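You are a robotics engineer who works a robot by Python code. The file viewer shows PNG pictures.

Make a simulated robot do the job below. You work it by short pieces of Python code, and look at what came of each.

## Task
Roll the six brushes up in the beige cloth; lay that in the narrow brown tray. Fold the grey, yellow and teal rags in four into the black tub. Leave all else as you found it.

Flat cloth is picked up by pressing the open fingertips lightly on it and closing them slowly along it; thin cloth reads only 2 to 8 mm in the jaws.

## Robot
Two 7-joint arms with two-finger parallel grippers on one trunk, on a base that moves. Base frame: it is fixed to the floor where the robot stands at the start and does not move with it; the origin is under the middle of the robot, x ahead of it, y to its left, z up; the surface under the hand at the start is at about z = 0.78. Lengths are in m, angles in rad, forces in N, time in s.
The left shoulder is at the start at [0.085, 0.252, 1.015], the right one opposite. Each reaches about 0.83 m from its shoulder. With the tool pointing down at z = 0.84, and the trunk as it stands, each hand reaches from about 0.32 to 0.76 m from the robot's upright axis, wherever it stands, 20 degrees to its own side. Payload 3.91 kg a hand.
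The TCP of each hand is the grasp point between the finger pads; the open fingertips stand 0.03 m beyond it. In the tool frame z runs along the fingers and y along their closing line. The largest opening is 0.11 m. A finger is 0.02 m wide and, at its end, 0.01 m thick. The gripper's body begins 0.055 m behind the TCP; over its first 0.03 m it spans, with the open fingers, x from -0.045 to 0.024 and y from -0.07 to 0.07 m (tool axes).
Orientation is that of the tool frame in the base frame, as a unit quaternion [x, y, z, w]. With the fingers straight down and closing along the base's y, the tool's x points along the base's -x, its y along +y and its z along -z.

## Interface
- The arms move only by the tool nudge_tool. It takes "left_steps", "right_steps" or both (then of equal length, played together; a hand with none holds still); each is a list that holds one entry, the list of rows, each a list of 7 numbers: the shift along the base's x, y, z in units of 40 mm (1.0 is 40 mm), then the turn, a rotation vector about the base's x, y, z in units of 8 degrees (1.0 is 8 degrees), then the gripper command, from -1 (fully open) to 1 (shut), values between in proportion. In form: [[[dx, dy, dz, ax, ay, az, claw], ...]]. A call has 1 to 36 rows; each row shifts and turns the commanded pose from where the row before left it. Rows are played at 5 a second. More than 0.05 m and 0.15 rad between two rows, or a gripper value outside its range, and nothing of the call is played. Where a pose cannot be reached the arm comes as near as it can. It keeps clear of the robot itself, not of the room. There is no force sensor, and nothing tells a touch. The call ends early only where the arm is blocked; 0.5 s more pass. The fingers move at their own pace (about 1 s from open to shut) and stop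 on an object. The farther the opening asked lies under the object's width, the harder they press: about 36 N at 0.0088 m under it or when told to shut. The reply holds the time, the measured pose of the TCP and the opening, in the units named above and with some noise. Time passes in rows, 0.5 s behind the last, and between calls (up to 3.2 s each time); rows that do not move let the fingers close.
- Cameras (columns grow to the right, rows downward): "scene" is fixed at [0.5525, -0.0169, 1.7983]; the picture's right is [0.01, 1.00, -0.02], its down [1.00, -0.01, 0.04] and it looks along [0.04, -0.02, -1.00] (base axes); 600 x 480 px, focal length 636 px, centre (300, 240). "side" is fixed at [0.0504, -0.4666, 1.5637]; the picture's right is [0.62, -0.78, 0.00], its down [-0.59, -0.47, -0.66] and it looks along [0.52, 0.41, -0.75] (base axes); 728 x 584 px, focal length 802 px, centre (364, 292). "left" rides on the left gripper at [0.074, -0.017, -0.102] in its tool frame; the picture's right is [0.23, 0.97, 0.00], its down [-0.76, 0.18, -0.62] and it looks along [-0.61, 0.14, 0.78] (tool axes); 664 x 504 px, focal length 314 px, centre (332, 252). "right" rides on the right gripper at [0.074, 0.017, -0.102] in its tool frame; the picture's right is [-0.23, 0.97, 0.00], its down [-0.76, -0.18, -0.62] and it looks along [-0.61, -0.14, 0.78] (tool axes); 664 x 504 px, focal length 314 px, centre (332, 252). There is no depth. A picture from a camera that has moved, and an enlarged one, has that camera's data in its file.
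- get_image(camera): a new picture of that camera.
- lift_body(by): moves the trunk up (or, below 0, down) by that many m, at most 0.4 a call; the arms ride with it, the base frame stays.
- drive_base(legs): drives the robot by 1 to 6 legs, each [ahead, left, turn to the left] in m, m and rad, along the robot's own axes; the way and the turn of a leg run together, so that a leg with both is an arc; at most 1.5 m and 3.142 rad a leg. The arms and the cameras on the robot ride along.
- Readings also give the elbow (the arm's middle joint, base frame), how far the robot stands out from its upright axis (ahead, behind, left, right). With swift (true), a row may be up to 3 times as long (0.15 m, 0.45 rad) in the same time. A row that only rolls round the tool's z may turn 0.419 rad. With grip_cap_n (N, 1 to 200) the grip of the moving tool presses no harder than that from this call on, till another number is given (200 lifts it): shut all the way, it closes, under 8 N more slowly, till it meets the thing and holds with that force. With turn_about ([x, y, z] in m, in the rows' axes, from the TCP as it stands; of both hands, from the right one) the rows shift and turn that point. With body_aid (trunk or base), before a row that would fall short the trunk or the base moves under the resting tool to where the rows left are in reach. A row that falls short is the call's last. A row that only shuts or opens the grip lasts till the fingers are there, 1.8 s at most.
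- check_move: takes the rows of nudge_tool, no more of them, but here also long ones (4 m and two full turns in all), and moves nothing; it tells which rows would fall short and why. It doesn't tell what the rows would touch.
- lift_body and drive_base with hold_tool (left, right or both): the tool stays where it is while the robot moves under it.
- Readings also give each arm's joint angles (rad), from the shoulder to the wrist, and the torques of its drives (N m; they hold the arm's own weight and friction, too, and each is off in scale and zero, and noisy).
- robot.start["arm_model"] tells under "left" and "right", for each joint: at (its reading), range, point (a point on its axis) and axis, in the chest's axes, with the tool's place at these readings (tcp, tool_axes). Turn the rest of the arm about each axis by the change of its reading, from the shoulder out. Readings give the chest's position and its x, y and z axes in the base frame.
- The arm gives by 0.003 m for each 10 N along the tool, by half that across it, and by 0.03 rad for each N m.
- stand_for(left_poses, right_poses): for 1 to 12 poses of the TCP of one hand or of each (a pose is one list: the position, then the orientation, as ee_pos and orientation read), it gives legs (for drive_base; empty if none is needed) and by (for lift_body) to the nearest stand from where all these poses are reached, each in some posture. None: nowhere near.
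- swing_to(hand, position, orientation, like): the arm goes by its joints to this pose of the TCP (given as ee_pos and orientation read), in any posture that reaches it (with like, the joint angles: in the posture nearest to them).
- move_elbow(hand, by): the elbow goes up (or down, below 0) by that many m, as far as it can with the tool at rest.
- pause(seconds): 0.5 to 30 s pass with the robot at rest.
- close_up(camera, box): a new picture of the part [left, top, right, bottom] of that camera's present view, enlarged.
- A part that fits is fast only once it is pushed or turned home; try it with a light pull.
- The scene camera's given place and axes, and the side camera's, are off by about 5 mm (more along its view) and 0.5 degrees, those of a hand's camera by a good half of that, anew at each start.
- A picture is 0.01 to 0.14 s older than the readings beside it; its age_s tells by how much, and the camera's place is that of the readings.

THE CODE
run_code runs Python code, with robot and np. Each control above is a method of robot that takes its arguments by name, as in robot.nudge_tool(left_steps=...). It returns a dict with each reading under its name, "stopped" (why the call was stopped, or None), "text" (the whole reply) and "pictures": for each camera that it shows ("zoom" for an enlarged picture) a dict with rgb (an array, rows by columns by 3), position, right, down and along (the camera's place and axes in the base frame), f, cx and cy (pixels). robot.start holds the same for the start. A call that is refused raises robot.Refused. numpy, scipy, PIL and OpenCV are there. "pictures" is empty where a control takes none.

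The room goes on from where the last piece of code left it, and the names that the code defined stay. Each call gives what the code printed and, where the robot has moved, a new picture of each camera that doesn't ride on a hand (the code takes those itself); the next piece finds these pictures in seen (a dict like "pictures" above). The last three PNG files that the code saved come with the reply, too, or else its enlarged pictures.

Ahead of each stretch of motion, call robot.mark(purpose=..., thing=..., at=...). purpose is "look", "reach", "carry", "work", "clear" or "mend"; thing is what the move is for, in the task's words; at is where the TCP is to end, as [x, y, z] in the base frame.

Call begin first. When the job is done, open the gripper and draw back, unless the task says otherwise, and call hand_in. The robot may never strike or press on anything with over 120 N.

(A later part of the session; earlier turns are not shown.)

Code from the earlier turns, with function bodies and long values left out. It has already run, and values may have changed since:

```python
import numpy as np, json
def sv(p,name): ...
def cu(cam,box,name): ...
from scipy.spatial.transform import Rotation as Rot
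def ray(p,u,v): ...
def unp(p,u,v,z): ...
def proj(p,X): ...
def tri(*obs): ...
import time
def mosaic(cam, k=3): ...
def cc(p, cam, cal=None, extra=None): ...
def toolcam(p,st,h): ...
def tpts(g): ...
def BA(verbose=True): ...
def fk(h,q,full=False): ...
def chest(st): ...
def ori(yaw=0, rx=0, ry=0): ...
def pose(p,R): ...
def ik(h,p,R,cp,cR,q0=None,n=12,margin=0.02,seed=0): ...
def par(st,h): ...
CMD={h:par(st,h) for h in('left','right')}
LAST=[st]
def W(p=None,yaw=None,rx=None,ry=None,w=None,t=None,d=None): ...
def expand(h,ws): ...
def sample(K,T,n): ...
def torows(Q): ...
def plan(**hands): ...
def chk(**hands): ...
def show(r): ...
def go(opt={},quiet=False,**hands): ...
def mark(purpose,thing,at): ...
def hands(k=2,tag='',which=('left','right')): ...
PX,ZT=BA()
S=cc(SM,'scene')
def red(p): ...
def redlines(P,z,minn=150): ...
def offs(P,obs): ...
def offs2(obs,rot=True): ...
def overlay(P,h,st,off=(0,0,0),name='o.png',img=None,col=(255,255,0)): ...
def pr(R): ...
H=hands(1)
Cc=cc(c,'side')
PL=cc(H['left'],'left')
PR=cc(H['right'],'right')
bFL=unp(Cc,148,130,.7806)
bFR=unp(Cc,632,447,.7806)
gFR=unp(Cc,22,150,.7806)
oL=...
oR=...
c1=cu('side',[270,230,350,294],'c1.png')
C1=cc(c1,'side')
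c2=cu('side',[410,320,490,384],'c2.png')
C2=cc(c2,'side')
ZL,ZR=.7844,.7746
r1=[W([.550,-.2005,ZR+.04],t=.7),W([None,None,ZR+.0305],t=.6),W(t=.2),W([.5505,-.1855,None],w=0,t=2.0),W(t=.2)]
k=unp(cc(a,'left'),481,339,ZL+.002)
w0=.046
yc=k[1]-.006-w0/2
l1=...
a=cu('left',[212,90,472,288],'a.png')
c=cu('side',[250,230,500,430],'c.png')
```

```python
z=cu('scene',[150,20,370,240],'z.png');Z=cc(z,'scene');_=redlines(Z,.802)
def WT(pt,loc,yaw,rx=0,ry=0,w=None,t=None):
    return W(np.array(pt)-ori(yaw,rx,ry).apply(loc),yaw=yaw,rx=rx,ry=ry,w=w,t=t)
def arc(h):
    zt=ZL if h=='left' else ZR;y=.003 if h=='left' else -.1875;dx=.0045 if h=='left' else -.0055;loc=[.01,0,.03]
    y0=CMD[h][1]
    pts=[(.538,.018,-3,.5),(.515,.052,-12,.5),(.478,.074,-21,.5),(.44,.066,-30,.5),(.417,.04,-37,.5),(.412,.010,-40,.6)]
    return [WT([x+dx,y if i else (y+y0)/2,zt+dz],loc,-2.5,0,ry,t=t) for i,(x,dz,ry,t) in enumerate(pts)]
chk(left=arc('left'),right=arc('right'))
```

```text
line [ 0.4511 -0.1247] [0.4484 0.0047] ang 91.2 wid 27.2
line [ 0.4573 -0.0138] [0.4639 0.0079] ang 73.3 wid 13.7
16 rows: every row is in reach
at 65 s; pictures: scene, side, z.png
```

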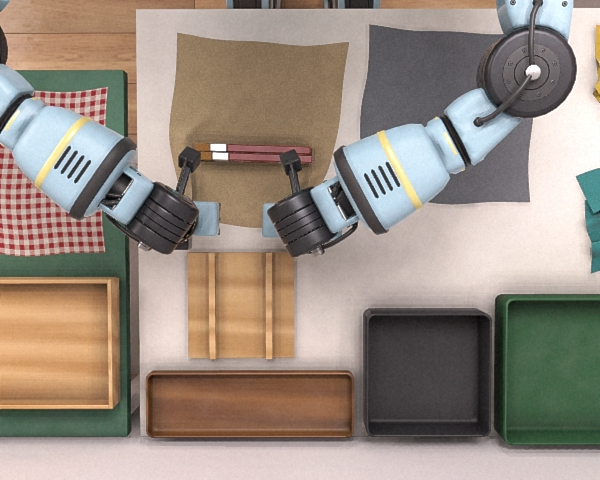

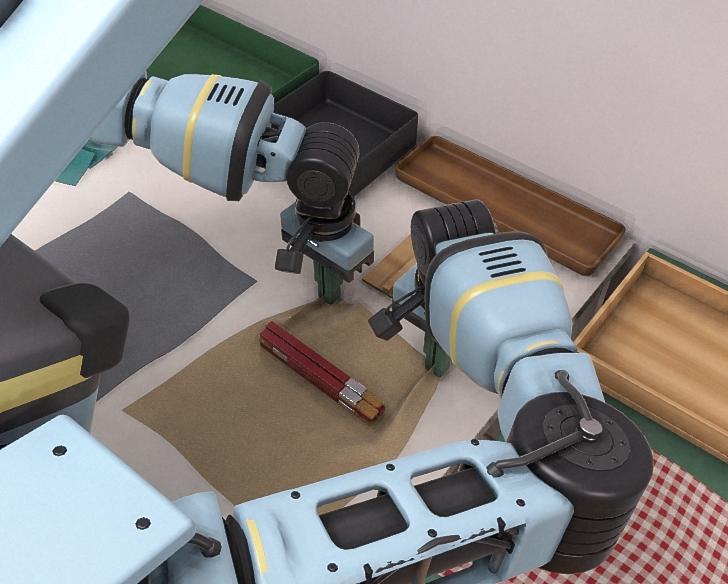

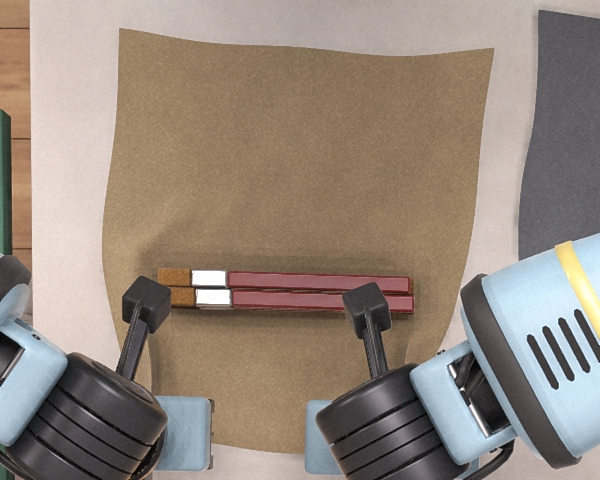

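```python
def arc(h):
    zt=ZL if h=='left' else ZR;y=.003 if h=='left' else -.1875;dx=.0045 if h=='left' else -.0055;loc=[.01,0,.03]
    y0=CMD[h][1]
    pts=[(.537,.018,-3,.6),(.515,.052,-12,.6),(.478,.074,-21,.6),(.44,.066,-30,.6),(.417,.04,-37,.6),(.415,.010,-40,.8)]
    return [WT([x+dx,y if i else (y+y0)/2,zt+dz],loc,-2.5,0,ry,t=t) for i,(x,dz,ry,t) in enumerate(pts)]
mark('work','beige cloth',arc('right')[-1]['p'])
r=go(left=arc('left'),right=arc('right'))
H=hands(1);c=cu('side',[200,260,450,460],'c.png')
```

```text
left [0.4081 0.0023 0.8281] ang [ -2.8  -0.4 -40.2] w 0.0019 err mm [ 0.2 -0.3  4.3] deg [-0.1 -0.2 -0.5] tq [12.81, -2.41, 6.04, 0.8, 0.47, 0.11, 0.03]
right [ 0.3977 -0.1874  0.8173] ang [ -2.9  -0.1 -40.2] w 0.0019 err mm [-0.2  0.5  3.3] deg [ 0.2 -0.2 -0.4] tq [9.59, 1.57, 3.85, 3.03, 0.22, 0.15, -0.37]
t 69.3 stopped None chest [0.0463, -0.0003, 1.14]
at 70 s; pictures: scene, side, left.png, right.png, c.png
```

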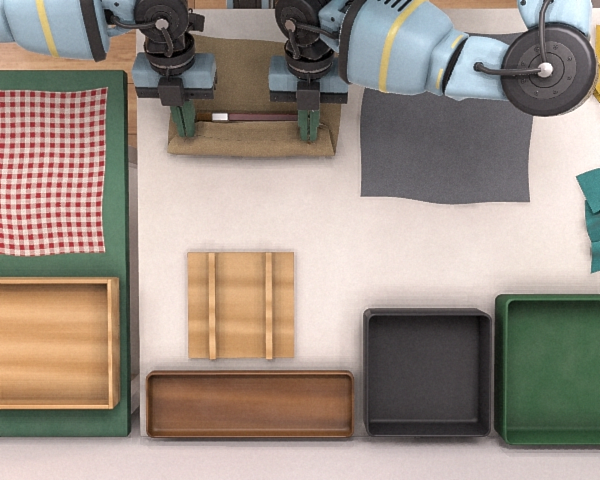

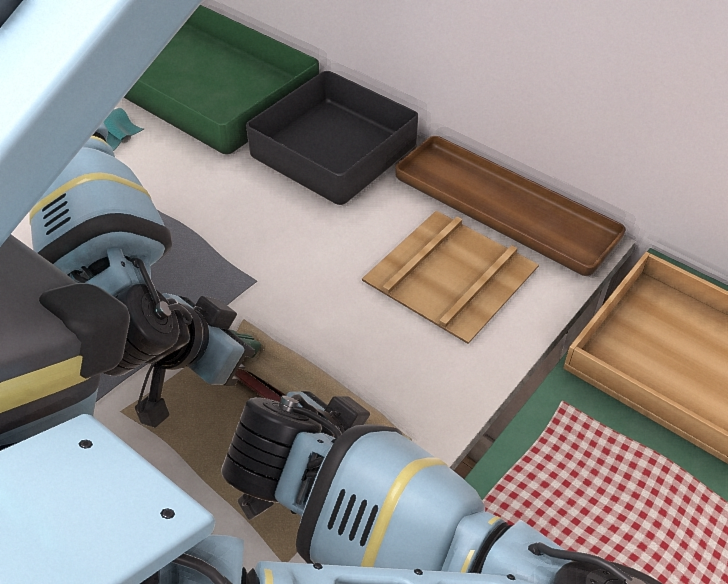

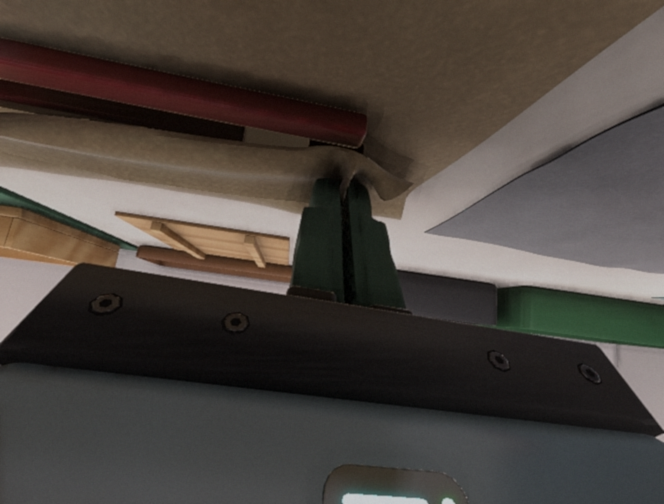

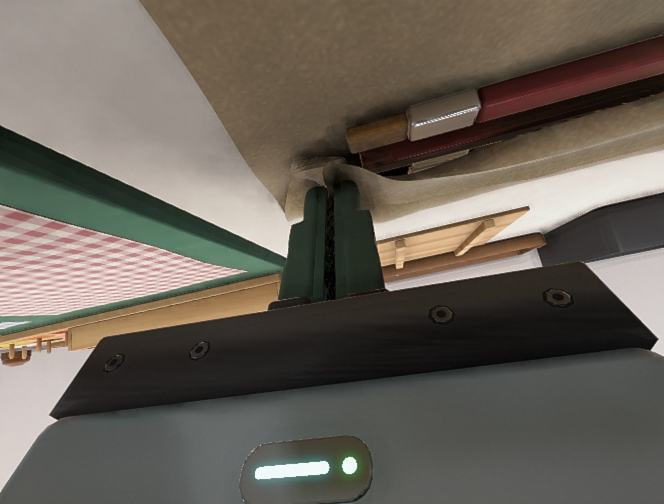

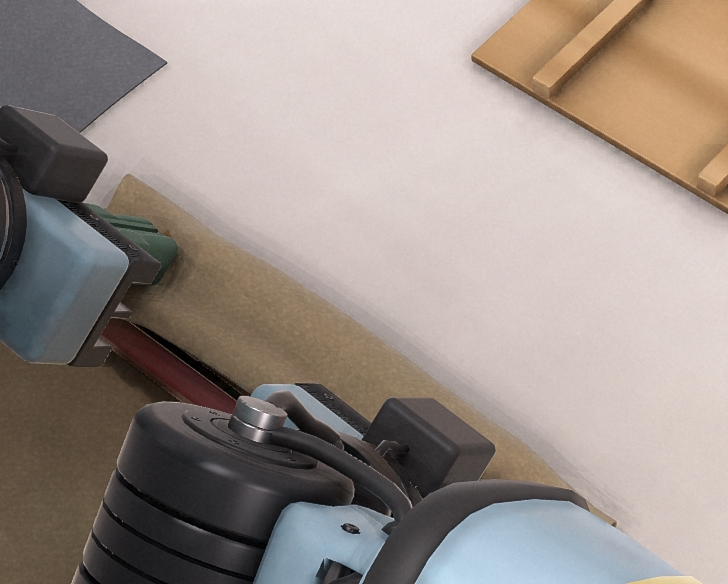

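```python
z=cu('scene',[155,70,355,180],'z.png');Z=cc(z,'scene');_=redlines(Z,.79)
a=cu('left',[100,40,440,240],'a.png');b=cu('right',[260,30,600,230],'b.png')
```

```text
line [ 0.3876 -0.1221] [ 0.3913 -0.0166] ang 88.0 wid 2.5
at 70 s; pictures: z.png, a.png, b.png
```

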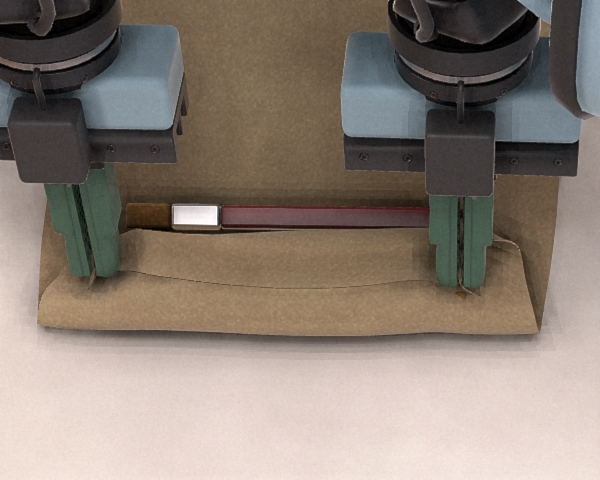

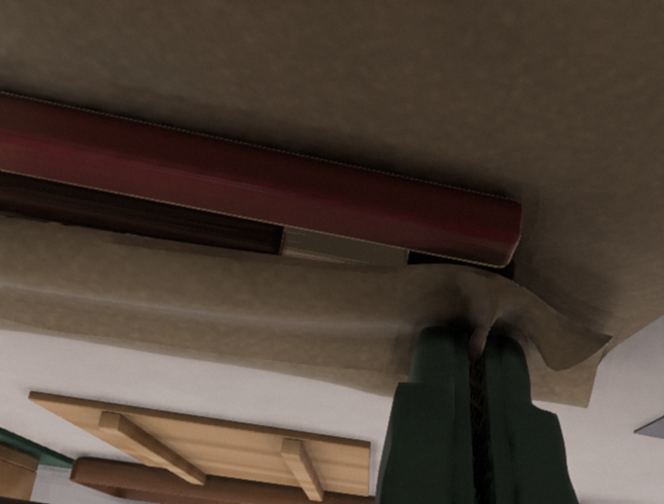

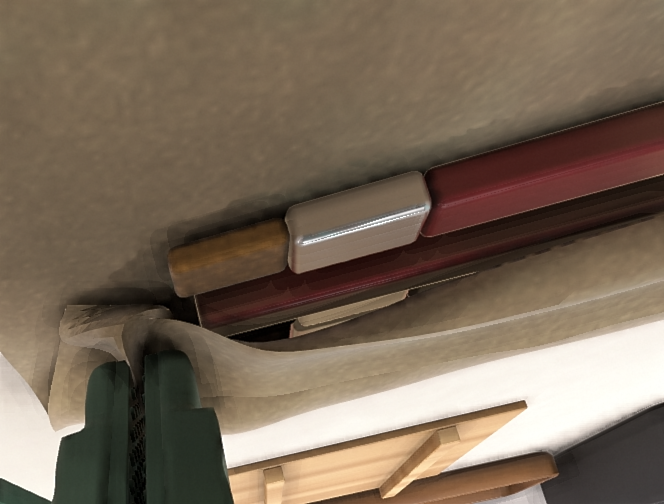

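```python
def arc2(h,pts):
    zt=ZL if h=='left' else ZR;y=.004 if h=='left' else -.1875;dx=.0045 if h=='left' else -.0055;loc=[.01,0,.03]
    return [WT([x+dx,y,zt+dz],loc,-2.5,0,ry,t=t) for i,(x,dz,ry,t) in enumerate(pts)]
pts=[(.412,.034,-40,.6),(.392,.044,-42,.7),(.376,.036,-43,.7)]
chk(left=arc2('left',pts+[(.37,.008,-43,.7)]),right=arc2('right',pts+[(.37,.008,-43,.7)]))
```

```text
14 rows: right hand would fall short: row 5, 6, 7, 8, 10 (row 5: joint 4 at its end (1 is at the shoulder); short by 0.007 m and 0.017 rad; the last pose is in reach with the trunk moved by 0.05 m; with body_aid the robot looks for a place from which the rows are in reach)
at 70 s; pictures: scene, side
```

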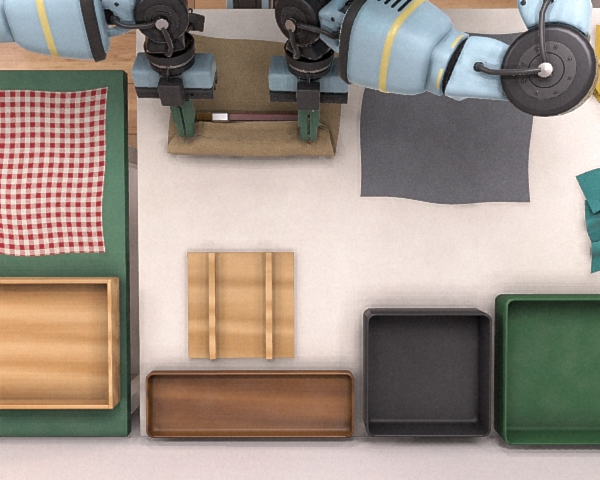

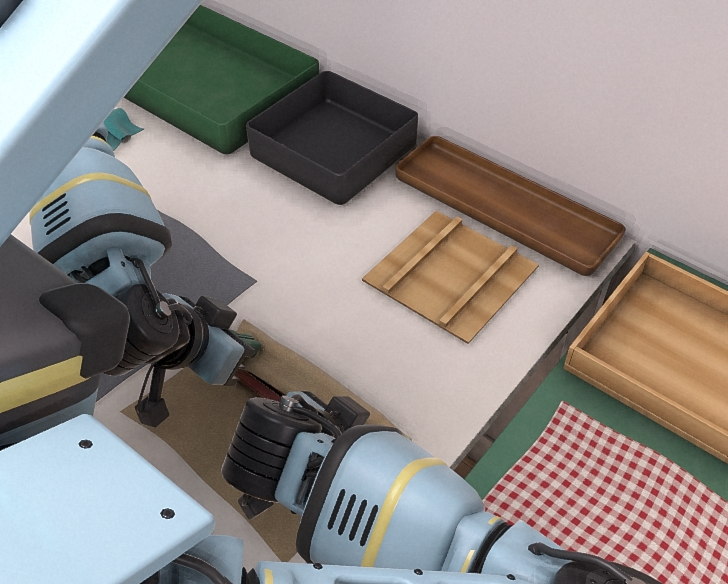

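```python
pts=[(.412,.032,-39,.6),(.395,.038,-37,.7),(.380,.032,-36,.7)]
r=chk(left=arc2('left',pts+[(.37,.008,-38,.7)]),right=arc2('right',pts+[(.37,.008,-38,.7)]))
assert 'every row' in r['text']
mark('work','beige cloth',arc2('right',pts)[-1]['p'])
r=go(left=arc2('left',pts),right=arc2('right',pts))
z=cu('scene',[155,60,355,170],'z.png');H=hands(1)
```

```text
14 rows: right hand would fall short: row 6, 7, 9 (row 6: joint 4 at its end (1 is at the shoulder); short by 0.004 m and 0.0 rad; the last pose is in reach with the trunk moved by 0.05 m; with body_aid the robot looks for a place from which the rows are in reach)
Traceback (most recent call last):
  File "code43", line 4, in <module>
    assert 'every row' in r['text']
           ^^^^^^^^^^^^^^^^^^^^^^^^
AssertionError
at 70 s; pictures: scene, side
```

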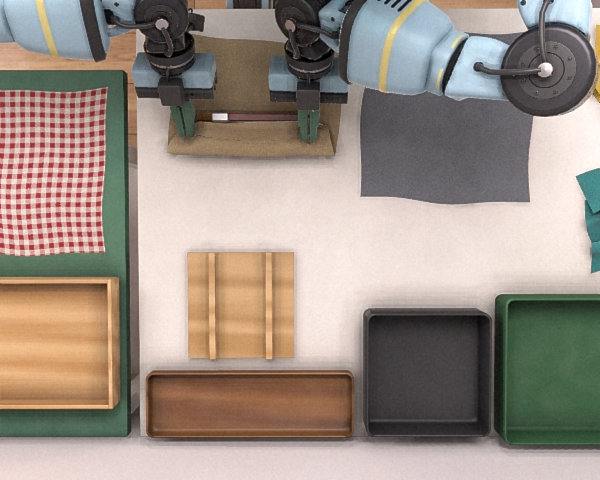

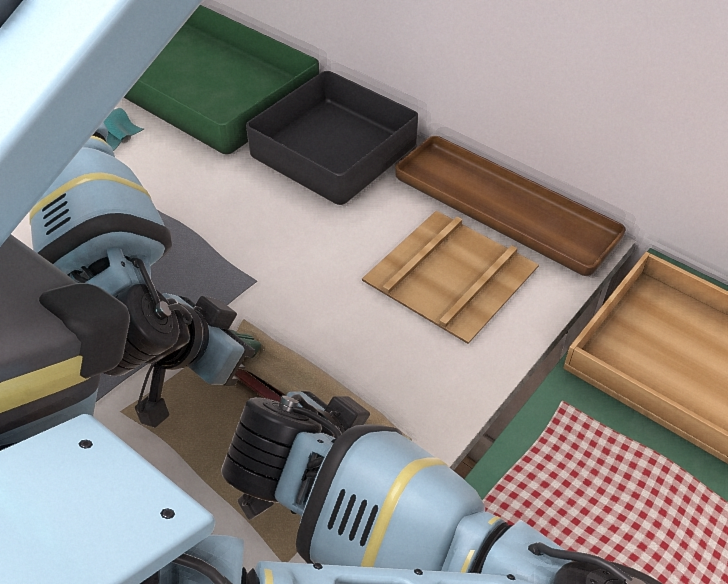

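```python
def chest_at(by):   # by: lift from the start height
    x=np.polyval(np.polyfit([0,.12],[.0685,.0471],1),by);z=1.0267+by*.946;b=np.radians(34.9-by*63.4)
    return np.array([x,0,z]),Rot.from_euler('y',b).as_matrix()
for by in(.12,.2):
    cp,cR=chest_at(by)
    for h,y,yaw in(('right',-.15,88),('left',-.02,-92)):
        for ry in(10,0,-40,-60):
            R=ori(yaw,0,ry)
            ok=[x for x in np.arange(.32,.66,.02) if ik(h,np.array([x,y,.795])-R.apply([0,0,.025]),R,cp,cR,q0=LAST[0][h+'_joint angles'],n=1)[0]<1e-3]
            print(by,h,ry,np.round([min(ok),max(ok)],2) if ok else None)
```

```text
0.12 right 10 [0.32 0.64]
0.12 right 0 [0.32 0.64]
0.12 right -40 [0.38 0.64]
0.12 right -60 [0.34 0.64]
0.12 left 10 [0.32 0.58]
0.12 left 0 [0.32 0.62]
0.12 left -40 [0.32 0.64]
0.12 left -60 [0.34 0.64]
0.2 right 10 [0.32 0.6 ]
0.2 right 0 [0.32 0.64]
0.2 right -40 [0.32 0.64]
0.2 right -60 [0.32 0.64]
0.2 left 10 [0.32 0.56]
0.2 left 0 [0.32 0.6 ]
0.2 left -40 [0.32 0.64]
0.2 left -60 [0.32 0.64]
at 70 s; pictures: none, as the robot has not moved
```

```python
pts=[(.413,.032,-36,.6),(.395,.038,-31,.7),(.380,.032,-28,.7)]
r=chk(left=arc2('left',pts+[(.37,.008,-30,.7)]),right=arc2('right',pts+[(.37,.008,-30,.7)]))
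assert 'every row' in r['text']
mark('work','beige cloth',arc2('right',pts)[-1]['p'])
r=go(left=arc2('left',pts),right=arc2('right',pts))
z=cu('scene',[155,60,355,170],'z.png');H=hands(1)
```

```text
14 rows: every row is in reach
left [0.3797 0.0037 0.8488] ang [ -2.9  -0.4 -28. ] w 0.0019 err mm [0.5 0.1 1.2] deg [-0.1 -0.  -0.5] tq [15.67, -2.46, 8.83, 0.9, -0.42, -0.41, 0.04]
right [ 0.3697 -0.1875  0.8384] ang [ -2.9  -0.1 -27.5] w 0.0019 err mm [0.5 0.4 0.6] deg [ 0.1  0.5 -0.4] tq [12.44, 0.97, 6.33, 3.53, -0.62, -0.29, -0.2]
t 72.0 stopped None chest [0.0473, -0.0, 1.1401]
at 72 s; pictures: scene, side, z.png, left.png, right.png
```

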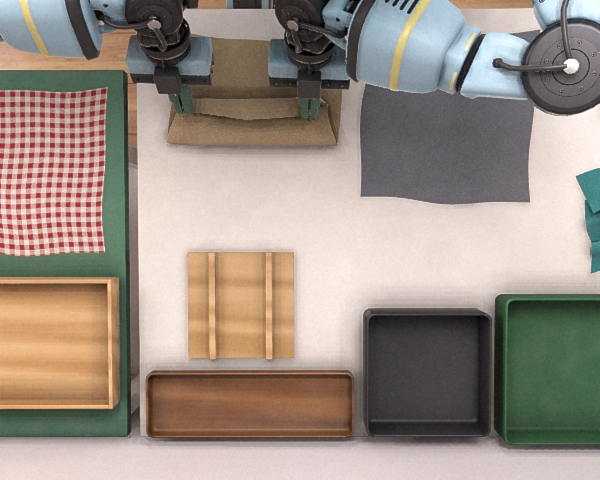

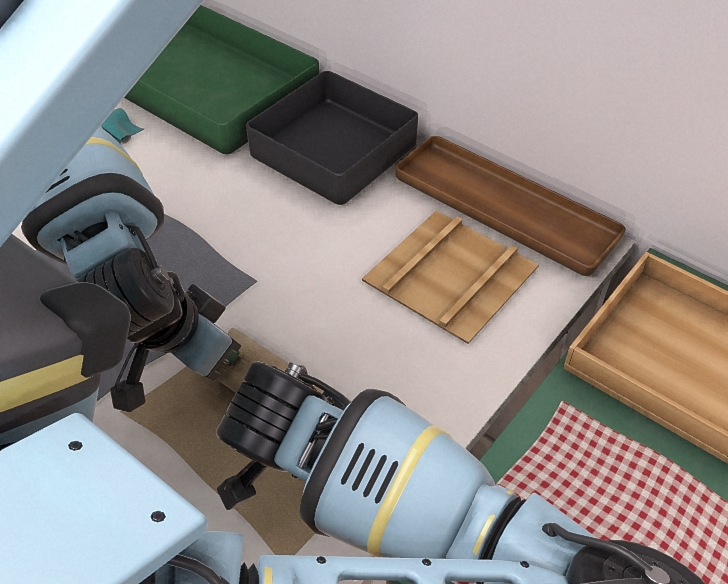

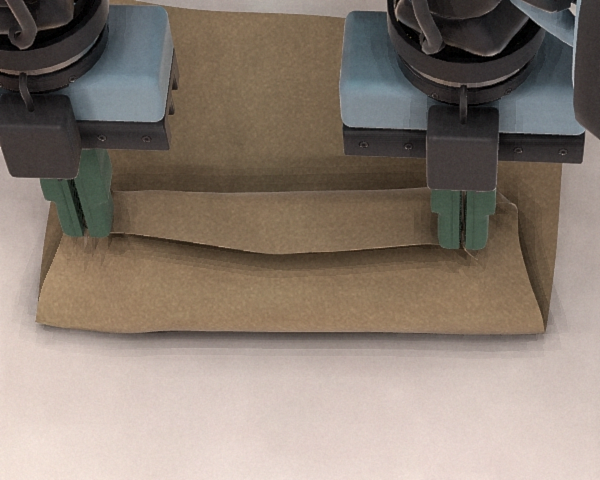

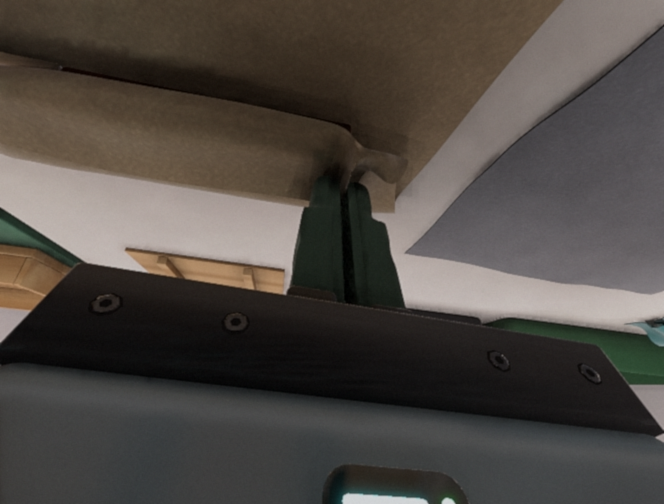

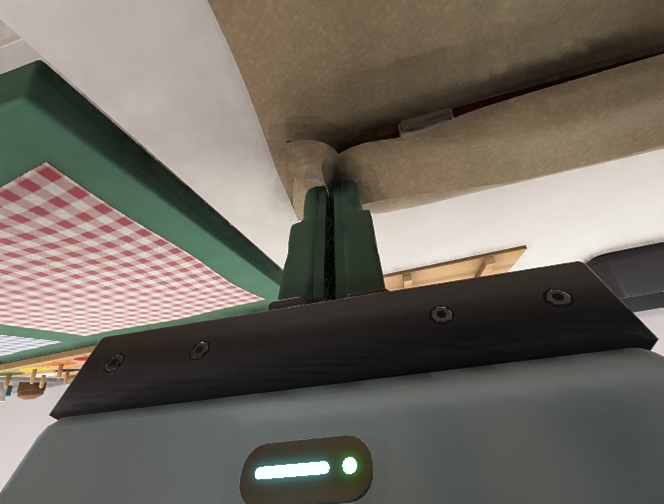

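```python
PR=cc(H['right'],'right');PL=cc(H['left'],'left');Z=cc(z,'scene')
print('near brush foot',unp(PR,400,122,ZR+.003),unp(PR,452,109,ZR+.003),unp(PR,660,53,ZR+.003),unp(PL,62,66,ZL+.003),unp(PL,348,126,ZL+.003))
print('far fold',unp(Z,38,323,.786),unp(Z,150,332,.79),unp(Z,300,331,.79),unp(Z,544,332,.786))
for zz in(.80,.81):print('crease',unp(Z,150,192,zz),unp(Z,300,191,zz),unp(Z,420,188,zz))
print('crease by hand cam',[unp(PR,560,88,zz-.004).round(3) for zz in(.79,.80,.81)])
print('near edge',unp(Z,200,9,.78),unp(Z,340,15,.78))
```

```text
near brush foot [ 0.3808 -0.1484  0.7776] [ 0.382  -0.1232  0.7776] [ 0.3838 -0.0336  0.7776] [ 0.3812 -0.1215  0.7874] [0.384  0.0035 0.7874]
far fold [ 0.4312 -0.2208  0.786 ] [ 0.4372 -0.1611  0.79  ] [ 0.4377 -0.0822  0.79  ] [0.4395 0.0464 0.786 ]
crease [ 0.3659 -0.1583  0.8   ] [ 0.3665 -0.0803  0.8   ] [ 0.3658 -0.018   0.8   ]
crease [ 0.3678 -0.1568  0.81  ] [ 0.3684 -0.0796  0.81  ] [ 0.3676 -0.0179  0.81  ]
crease by hand cam [array([ 0.379, -0.079,  0.786]), array([ 0.368, -0.087,  0.796]), array([ 0.357, -0.095,  0.806])]
near edge [ 0.2665 -0.1331  0.78  ] [ 0.2706 -0.0592  0.78  ]
at 72 s; pictures: none, as the robot has not moved
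```

```python
pts=[(.375,.017,-30,.6)]
l1=arc2('left',pts)+[W(d=[0,.014,0],w=.034,t=.8),W(d=[-.012,.006,.035],ry=-22,t=.7)]
r1=arc2('right',pts)+[W(d=[0,-.012,0],w=.032,t=.8),W(d=[-.012,-.006,.035],ry=-18,t=.7)]
r=chk(left=l1,right=r1)
assert 'every row' in r['text']
mark('clear','beige cloth',[.35,-.205,.86])
r=go(left=l1,right=r1)
z=cu('scene',[155,20,355,170],'z.png');H=hands(1)
```

```text
11 rows: right hand would fall short: row 8, 9 (row 8: joint 4 at its end (1 is at the shoulder); short by 0.009 m and 0.035 rad; the last pose is in reach with the trunk moved by 0.05 m; with body_aid the robot looks for a place from which the rows are in reach)
Traceback (most recent call last):
  File "code47", line 6, in <module>
    assert 'every row' in r['text']
           ^^^^^^^^^^^^^^^^^^^^^^^^
AssertionError
at 72 s; pictures: scene, side
```

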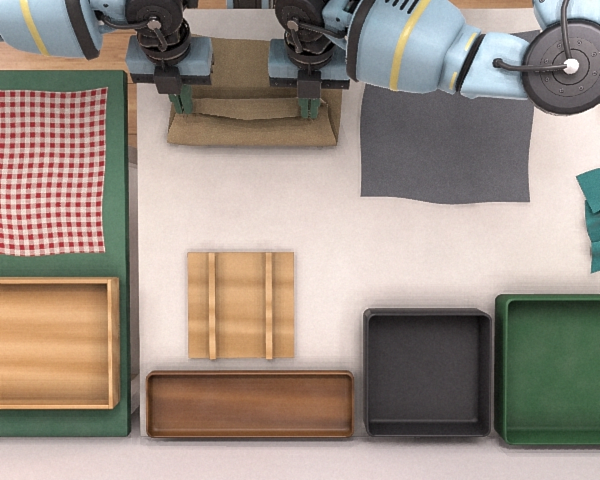

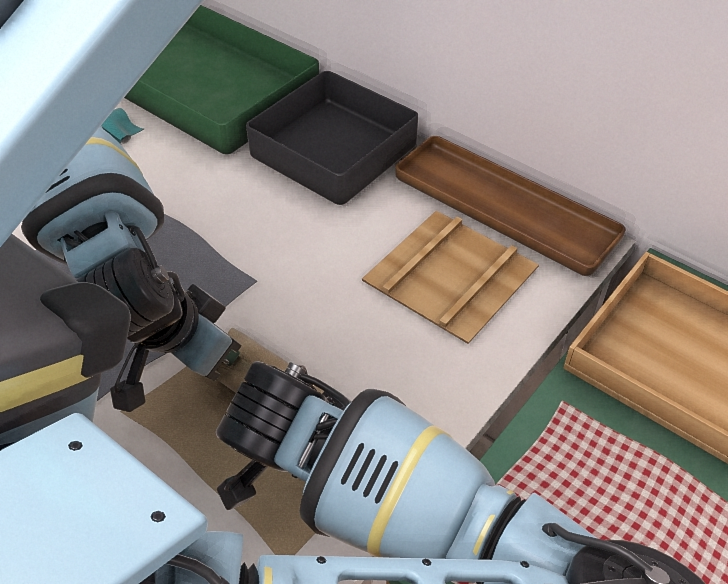

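```python
l1=arc2('left',pts)+[W(d=[0,.014,0],w=.034,t=.8),W(d=[-.003,.006,.035],ry=-12,t=.8)]
r1=arc2('right',pts)+[W(d=[0,-.012,0],w=.032,t=.8),W(d=[-.003,-.006,.035],ry=-12,t=.8)]
r=chk(left=l1,right=r1)
assert 'every row' in r['text']
mark('clear','beige cloth',[.36,-.205,.86])
r=go(left=l1,right=r1)
z=cu('scene',[155,20,355,170],'z.png');H=hands(1)
```

```text
11 rows: every row is in reach
left [0.3706 0.0234 0.8689] ang [ -3.1  -0.3 -12.1] w 0.0338 err mm [ 0.4 -0.2  1.5] deg [-0.2 -0.1 -0.6] tq [16.02, -2.63, 9.11, 0.33, -0.34, -0.05, 0.07]
right [ 0.36   -0.2053  0.8581] ang [ -3.   -0.2 -11.8] w 0.0324 err mm [-0.2  0.6  0.5] deg [-0.1  0.2 -0.5] tq [13.3, 0.24, 7.03, 2.61, -0.35, 0.06, -0.17]
t 75.0 stopped None chest [0.0472, -0.0, 1.1403]
at 75 s; pictures: scene, side, z.png, left.png, right.png
```

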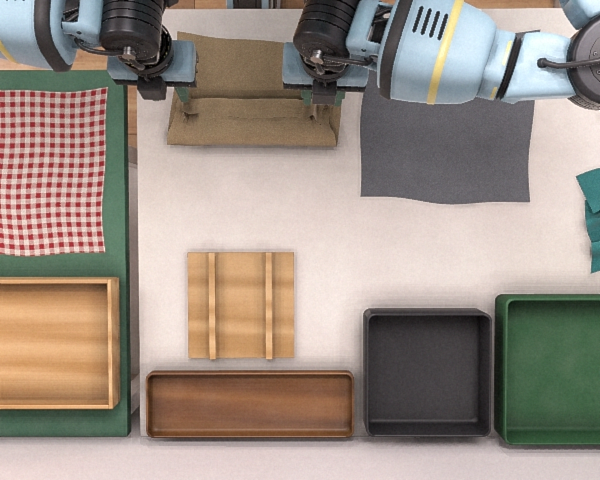

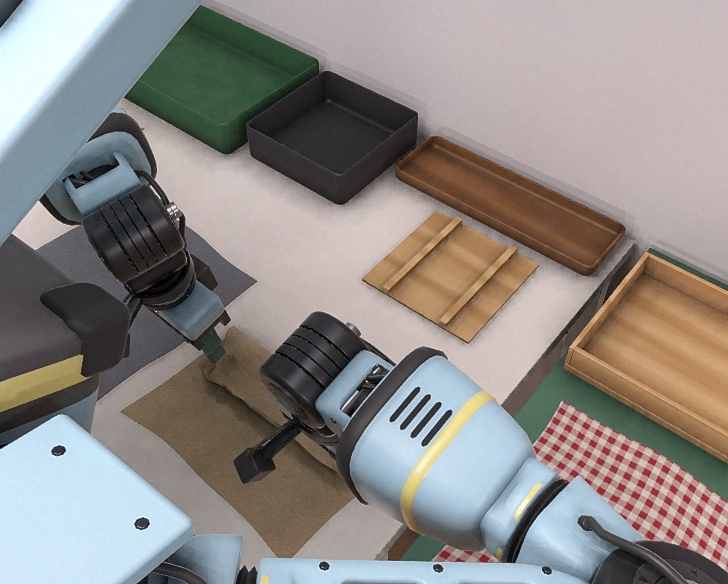

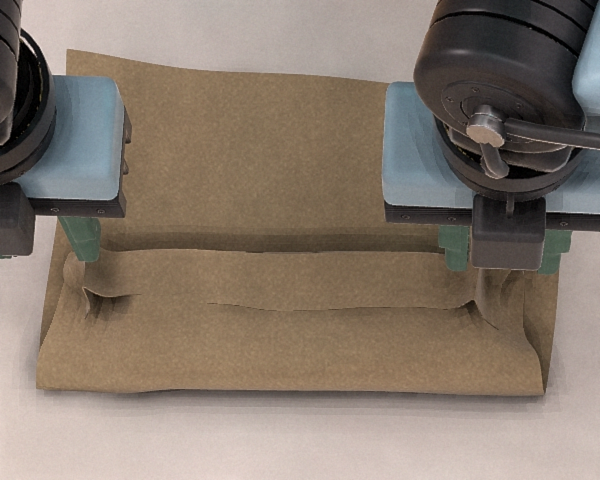

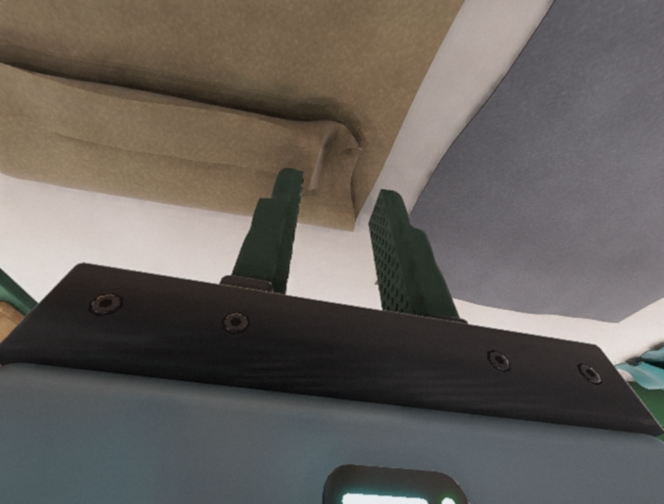

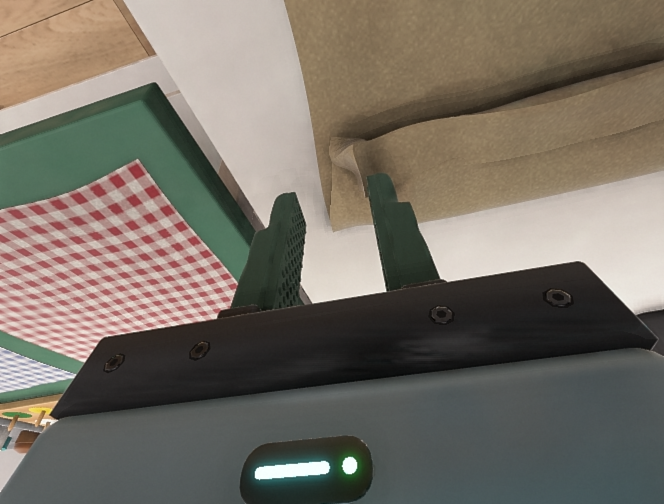

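```python
t=time.time()
for by in(0,.12,.22):
    cp,cR=chest_at(by)
    for ry in(-50,-35,30,45,58):
        R=ori(0,0,ry);ok=[];q=LAST[0]['left_joint angles']
        for x in np.arange(.20,.70,.03):
            e,qq=ik('left',np.array([x,.10,.79])-R.apply([0,0,.03]),R,cp,cR,q0=q,n=2)
            if e<1e-3: ok.append(round(x,2));q=qq
        print(by,ry,ok)
print(time.time()-t)
```

```text
0 -50 [np.float64(0.47), np.float64(0.5), np.float64(0.53), np.float64(0.56), np.float64(0.59), np.float64(0.62), np.float64(0.65), np.float64(0.68)]
0 -35 [np.float64(0.44), np.float64(0.47), np.float64(0.5), np.float64(0.53), np.float64(0.56), np.float64(0.59), np.float64(0.62), np.float64(0.65), np.float64(0.68)]
0 30 [np.float64(0.2), np.float64(0.23), np.float64(0.26), np.float64(0.29), np.float64(0.32), np.float64(0.35), np.float64(0.38), np.float64(0.41), np.float64(0.44), np.float64(0.47), np.float64(0.5), np.float64(0.53), np.float64(0.56), np.float64(0.59)]
0 45 [np.float64(0.2), np.float64(0.23), np.float64(0.26), np.float64(0.29), np.float64(0.32), np.float64(0.35), np.float64(0.38), np.float64(0.41), np.float64(0.44), np.float64(0.47), np.float64(0.5), np.float64(0.53)]
0 58 [np.float64(0.2), np.float64(0.23), np.float64(0.26), np.float64(0.29), np.float64(0.32), np.float64(0.35), np.float64(0.38), np.float64(0.41), np.float64(0.44), np.float64(0.47)]
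0.12 -50 [np.float64(0.32), np.float64(0.35), np.float64(0.38), np.float64(0.41), np.float64(0.44), np.float64(0.47), np.float64(0.5), np.float64(0.53), np.float64(0.56), np.float64(0.59), np.float64(0.62), np.float64(0.65), np.float64(0.68)]
0.12 -35 [np.float64(0.35), np.float64(0.38), np.float64(0.41), np.float64(0.44), np.float64(0.47), np.float64(0.5), np.float64(0.53), np.float64(0.56), np.float64(0.59), np.float64(0.62), np.float64(0.65), np.float64(0.68)]
0.12 30 [np.float64(0.2), np.float64(0.23), np.float64(0.26), np.float64(0.29), np.float64(0.32), np.float64(0.35), np.float64(0.38), np.float64(0.41), np.float64(0.44), np.float64(0.47), np.float64(0.5), np.float64(0.53), np.float64(0.56)]
0.12 45 [np.float64(0.2), np.float64(0.23), np.float64(0.26), np.float64(0.29), np.float64(0.32), np.float64(0.35), np.float64(0.38), np.float64(0.41), np.float64(0.44), np.float64(0.47), np.float64(0.5)]
0.12 58 [np.float64(0.2), np.float64(0.23), np.float64(0.26), np.float64(0.29), np.float64(0.32), np.float64(0.35), np.float64(0.38), np.float64(0.41), np.float64(0.44)]
0.22 -50 [np.float64(0.2), np.float64(0.23), np.float64(0.26), np.float64(0.29), np.float64(0.32), np.float64(0.35), np.float64(0.38), np.float64(0.41), np.float64(0.44), np.float64(0.47), np.float64(0.5), np.float64(0.53), np.float64(0.56), np.float64(0.59), np.float64(0.62), np.float64(0.65), np.float64(0.68)]
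0.22 -35 [np.float64(0.2), np.float64(0.23), np.float64(0.26), np.float64(0.29), np.float64(0.32), np.float64(0.35), np.float64(0.38), np.float64(0.41), np.float64(0.44), np.float64(0.47), np.float64(0.5), np.float64(0.53), np.float64(0.56), np.float64(0.59), np.float64(0.62), np.float64(0.65), np.float64(0.68)]
0.22 30 [np.float64(0.2), np.float64(0.23), np.float64(0.26), np.float64(0.29), np.float64(0.32), np.float64(0.35), np.float64(0.38), np.float64(0.41), np.float64(0.44), np.float64(0.47), np.float64(0.5)]
0.22 45 [np.float64(0.2), np.float64(0.23), np.float64(0.26), np.float64(0.29), np.float64(0.32), np.float64(0.35), np.float64(0.38), np.float64(0.41), np.float64(0.44)]
0.22 58 [np.float64(0.2), np.float64(0.23), np.float64(0.26), np.float64(0.29), np.float64(0.32), np.float64(0.35), np.float64(0.38)]
2.0484848022460938
at 75 s; pictures: none, as the robot has not moved
```

```python
Z=cc(z,'scene');cNR=unp(Z,67,49,.7806)
c=cu('side',[100,360,330,580],'c.png');Cc=cc(c,'side')
print(cNR,unp(cc(seen['side'],'side'),121,411,.7806),unp(cc(seen['side'],'side'),286,562,.7806))
print('crease',unp(Z,150,252,.79),unp(Z,420,252,.79),'fold',unp(Z,36,387,.786),unp(Z,542,394,.786))
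loc=np.array([.01,0,.03]);R=ori(-3,0,-62)
for xx in(.27,.2,.15):
    r=robot.stand_for(right_poses=[pose(np.array([xx,-.178,.78])-R.apply(loc),R)],left_poses=[pose(np.array([xx+.01,.04,.785])-R.apply(loc),R)]);print(xx,r['legs'],r['by'])
```

```text
[ 0.2553 -0.2031  0.7806] [0.2733 0.0683 0.7806] [ 0.2577 -0.2023  0.7806]
crease [ 0.3641 -0.1598  0.79  ] [ 0.366  -0.0181  0.79  ] fold [ 0.4333 -0.2219  0.786 ] [0.4405 0.0454 0.786 ]
0.27 [] 0.1
0.2 [[-0.075, 0.0, 0.0]] 0.1
0.15 [[-0.15, 0.0, 0.0]] 0.1
at 75 s; pictures: scene, side, c.png
```

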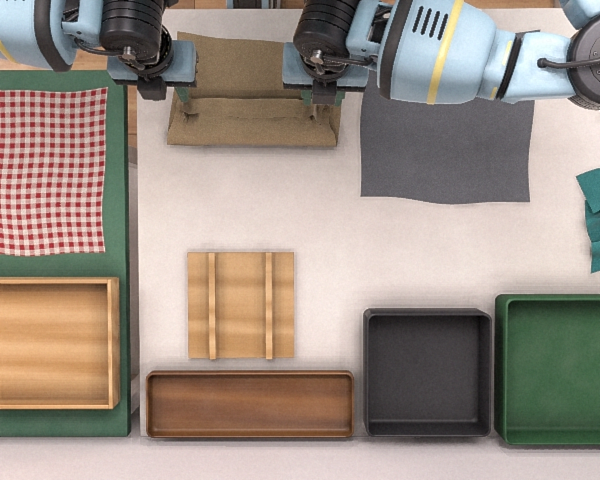

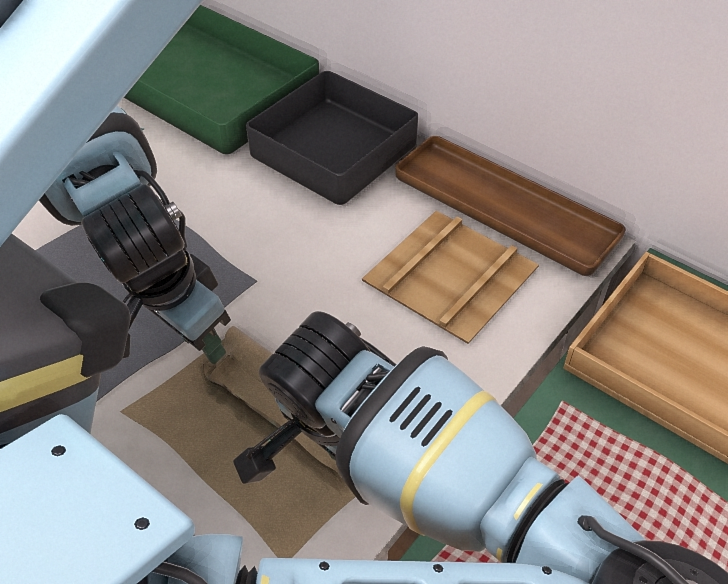

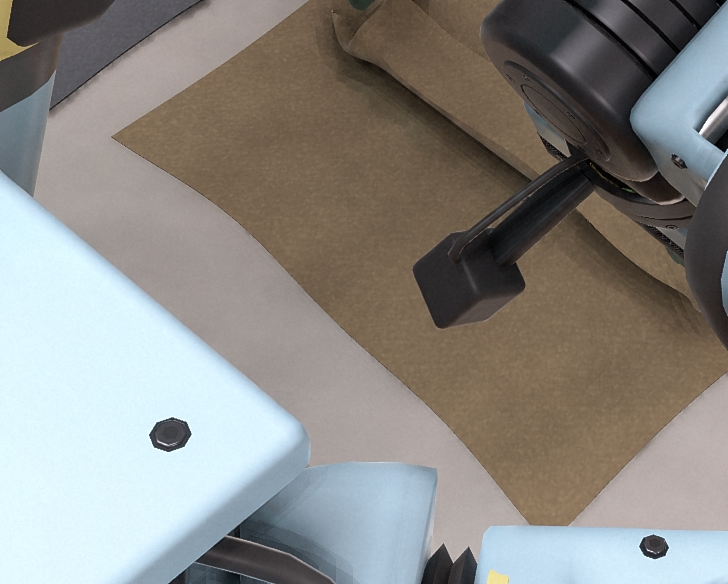

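```python
def feas(h,pt,loc,R,by,bx=0,byy=0,q0=None):
    cp,cR=chest_at(by);cp=cp+[bx,byy,0]
    e,q=ik(h,np.array(pt)-R.apply(loc),R,cp,cR,q0=q0 if q0 is not None else LAST[0][h+'_joint angles'],n=2)
    pos,Rt,P,A=fk(h,q,True);Pw=cp+P@cR.T
    return f'{e:.3f} q{q.round(2)} elbow{Pw[3].round(2)} wrist{Pw[5].round(2)}'
for by,bx in((.23,0),(.12,-.14)):
    for h,pt in(('right',(.266,-.178,.78)),('left',(.28,.04,.785))):
        print('start',by,bx,h,feas(h,pt,[.01,0,.03],ori(-3,0,-60),by,bx))
for by,bx,byy in((.12,0,0),(0,0,0),(0,.06,-.08),(.12,.06,-.08)):
    for h,pt in(('right',(.45,-.17,.79)),('left',(.455,0.0,.795))):
        print('end',by,bx,byy,h,feas(h,pt,[-.01,0,.03],ori(-3,0,55),by,bx,byy))
```

```text
start 0.23 0 right 0.000 q[ 1.04  0.66 -2.25  2.19 -0.71 -1.82  2.12] elbow[ 0.21 -0.44  1.01] wrist[ 0.08 -0.18  0.9 ]
start 0.23 0 left 0.016 q[ 1.45 -0.14 -2.55  1.99  0.17 -1.99  2.57] elbow[0.33 0.19 1.07] wrist[0.11 0.04 0.9 ]
start 0.12 -0.14 right 0.000 q[ 1.47  0.8  -2.01  2.4  -0.36 -1.66  1.91] elbow[ 0.13 -0.47  0.98] wrist[ 0.08 -0.18  0.9 ]
start 0.12 -0.14 left 0.000 q[ 1.89  0.08 -2.29  2.16  0.23 -1.85  2.32] elbow[0.25 0.26 1.06] wrist[0.09 0.04 0.9 ]
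end 0.12 0 0 right 0.000 q[ 1.77  0.29 -1.75  0.9   2.08 -1.99  0.72] elbow[ 0.38 -0.32  1.04] wrist[ 0.62 -0.17  0.92]
end 0.12 0 0 left 0.007 q[ 1.82 -0.32 -2.51  0.27  2.84 -1.99  0.47] elbow[0.36 0.13 1.04] wrist[0.62 0.   0.93]
end 0 0 0 right 0.000 q[ 2.15  0.44 -1.8   1.26  2.33 -1.99  0.94] elbow[ 0.4  -0.37  1.  ] wrist[ 0.62 -0.17  0.92]
end 0 0 0 left 0.000 q[ 2.1  -0.02 -1.74  0.87  2.39 -1.99  0.94] elbow[0.42 0.22 0.98] wrist[0.63 0.   0.93]
end 0 0.06 -0.08 right 0.000 q[ 1.96  0.38 -1.52  1.47  2.26 -1.92  1.29] elbow[ 0.46 -0.43  0.95] wrist[ 0.62 -0.17  0.92]
end 0 0.06 -0.08 left 0.000 q[ 2.03  0.35 -1.61  1.44  2.32 -1.89  1.14] elbow[0.46 0.26 0.97] wrist[0.63 0.   0.93]
end 0.12 0.06 -0.08 right 0.000 q[ 1.71  0.27 -1.66  1.19  2.1  -1.86  1.02] elbow[ 0.43 -0.39  1.02] wrist[ 0.62 -0.17  0.92]
end 0.12 0.06 -0.08 left 0.000 q[ 1.77  0.23 -1.77  1.15  2.19 -1.82  0.88] elbow[0.44 0.22 1.04] wrist[0.63 0.   0.93]
at 75 s; pictures: none, as the robot has not moved
```

```python
def sync(r):
    LAST[0]=r
    for h in CMD:
        m=par(r,h);m[3]+=360*np.round((CMD[h][3]-m[3])/360);CMD[h][:6]=m[:6]
mark('reach','beige cloth',[.22,-.205,.858])
r=robot.drive_base(legs=[[-.14,0,0]]);sync(r);show(r);print(r['robot x, y, heading'])
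H=hands(1);z=cu('scene',[155,10,365,170],'z.png')
```

```text
left [0.2303 0.0232 0.8688] ang [ -3.1  -0.3 -12.1] w 0.0338 err mm [0. 0. 0.] deg [0. 0. 0.] tq [16.84, -2.02, 9.63, 0.37, -0.24, 0.03, -0.02]
right [ 0.2208 -0.2056  0.8586] ang [ -3.   -0.2 -11.7] w 0.0324 err mm [0. 0. 0.] deg [-0.  0. -0.] tq [13.69, 0.25, 7.2, 2.65, -0.27, 0.16, -0.17]
t 76.8 stopped None chest [-0.0922, 0.0, 1.1403]
[-0.1375, 0.0061, -0.001]
at 77 s; pictures: scene, side, left.png, right.png, z.png
```

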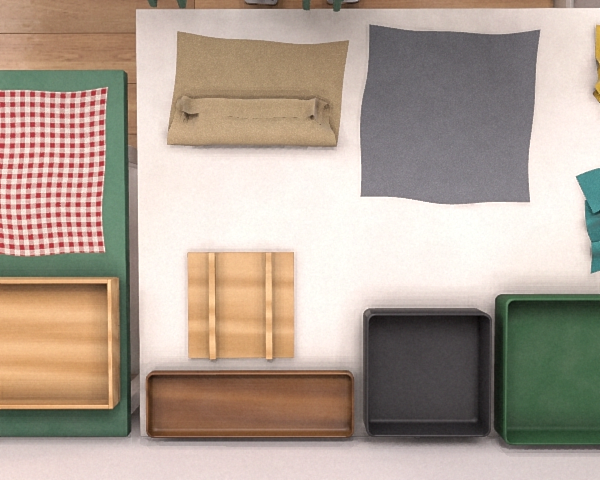

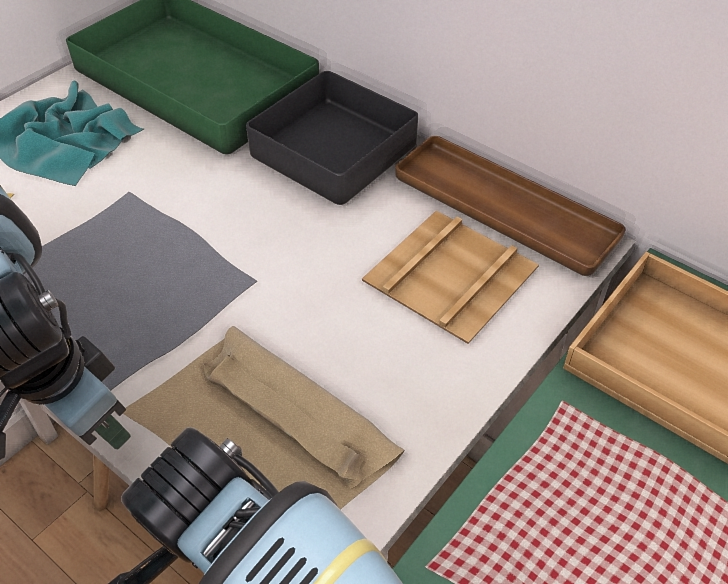

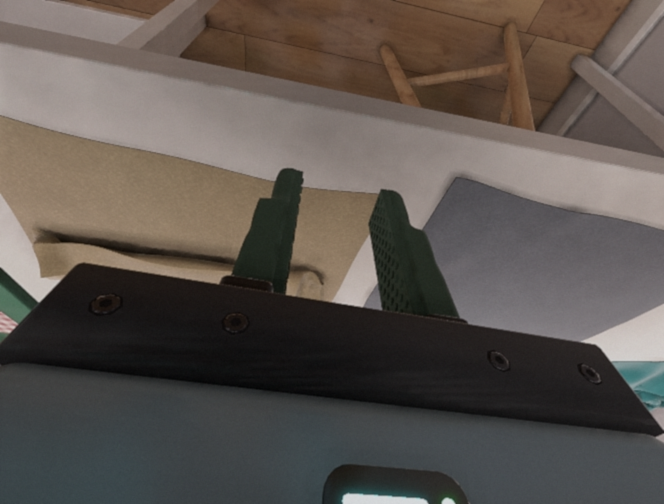

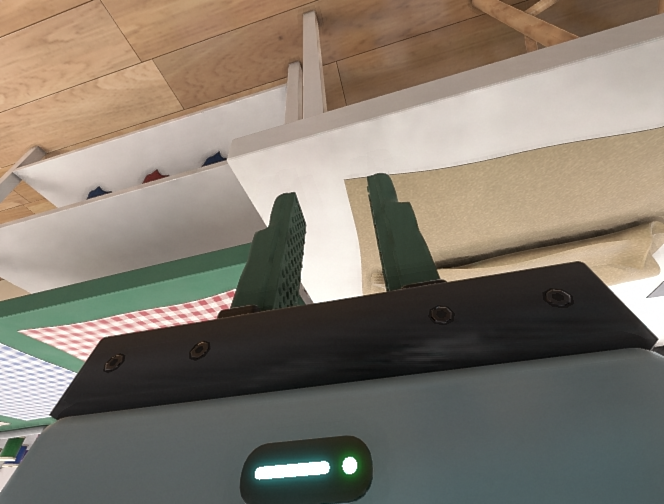

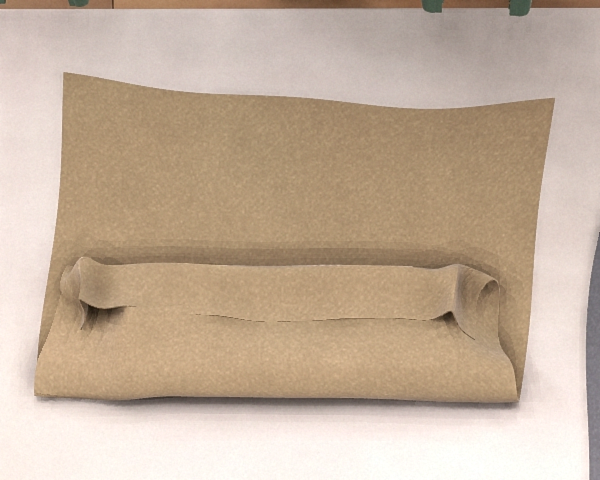

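```python
Z=cc(z,'scene');PL=cc(H['left'],'left');PR=cc(H['right'],'right')
cNR=unp(Z,64,72,.7806);cNL=unp(Z,555,98,.7806);print(cNR,cNL,[unp(Z,*u,.7806) for u in((130,84),(490,106))])
Sx=cc(seen['scene'],'scene');gNR=unp(Sx,369.7,24.7,.7806);tNR=unp(S,409,29,.7786)
print('R',unp(PR,345,180,ZR+.002),'tNR',tNR,unp(PR,227,158,ZR),'L',gNR,unp(PL,456,177,ZL+.002))
oR=offs2([(PR,cNR,(345,180)),(PR,tNR,(227,158)),(PR,unp(S,324,261,.7806),(19,332)),(PR,unp(Sx,360.5,196.3,.7806),(647,297))])
c=cu('side',[290,400,430,512],'c.png');teal0=cu('side',[0,60,170,196],'teal0.png')
```

```text
[ 0.255  -0.203   0.7806] [0.273  0.069  0.7806] [array([ 0.2621, -0.1665,  0.7806]), array([0.2769, 0.033 , 0.7806])]
R [ 0.2563 -0.2033  0.7766] tNR [ 0.2198 -0.2678  0.7786] [ 0.2198 -0.2682  0.7746] L [0.249  0.1017 0.7806] [0.2494 0.0989 0.7864]
true minus told [ 0.0453 -0.0409 -0.0547  0.1505  0.043   0.2234] res [  3.   10.6 -71.9 -27.2 148.3   8.8 -45.9  47.6]
at 77 s; pictures: c.png, teal0.png
```

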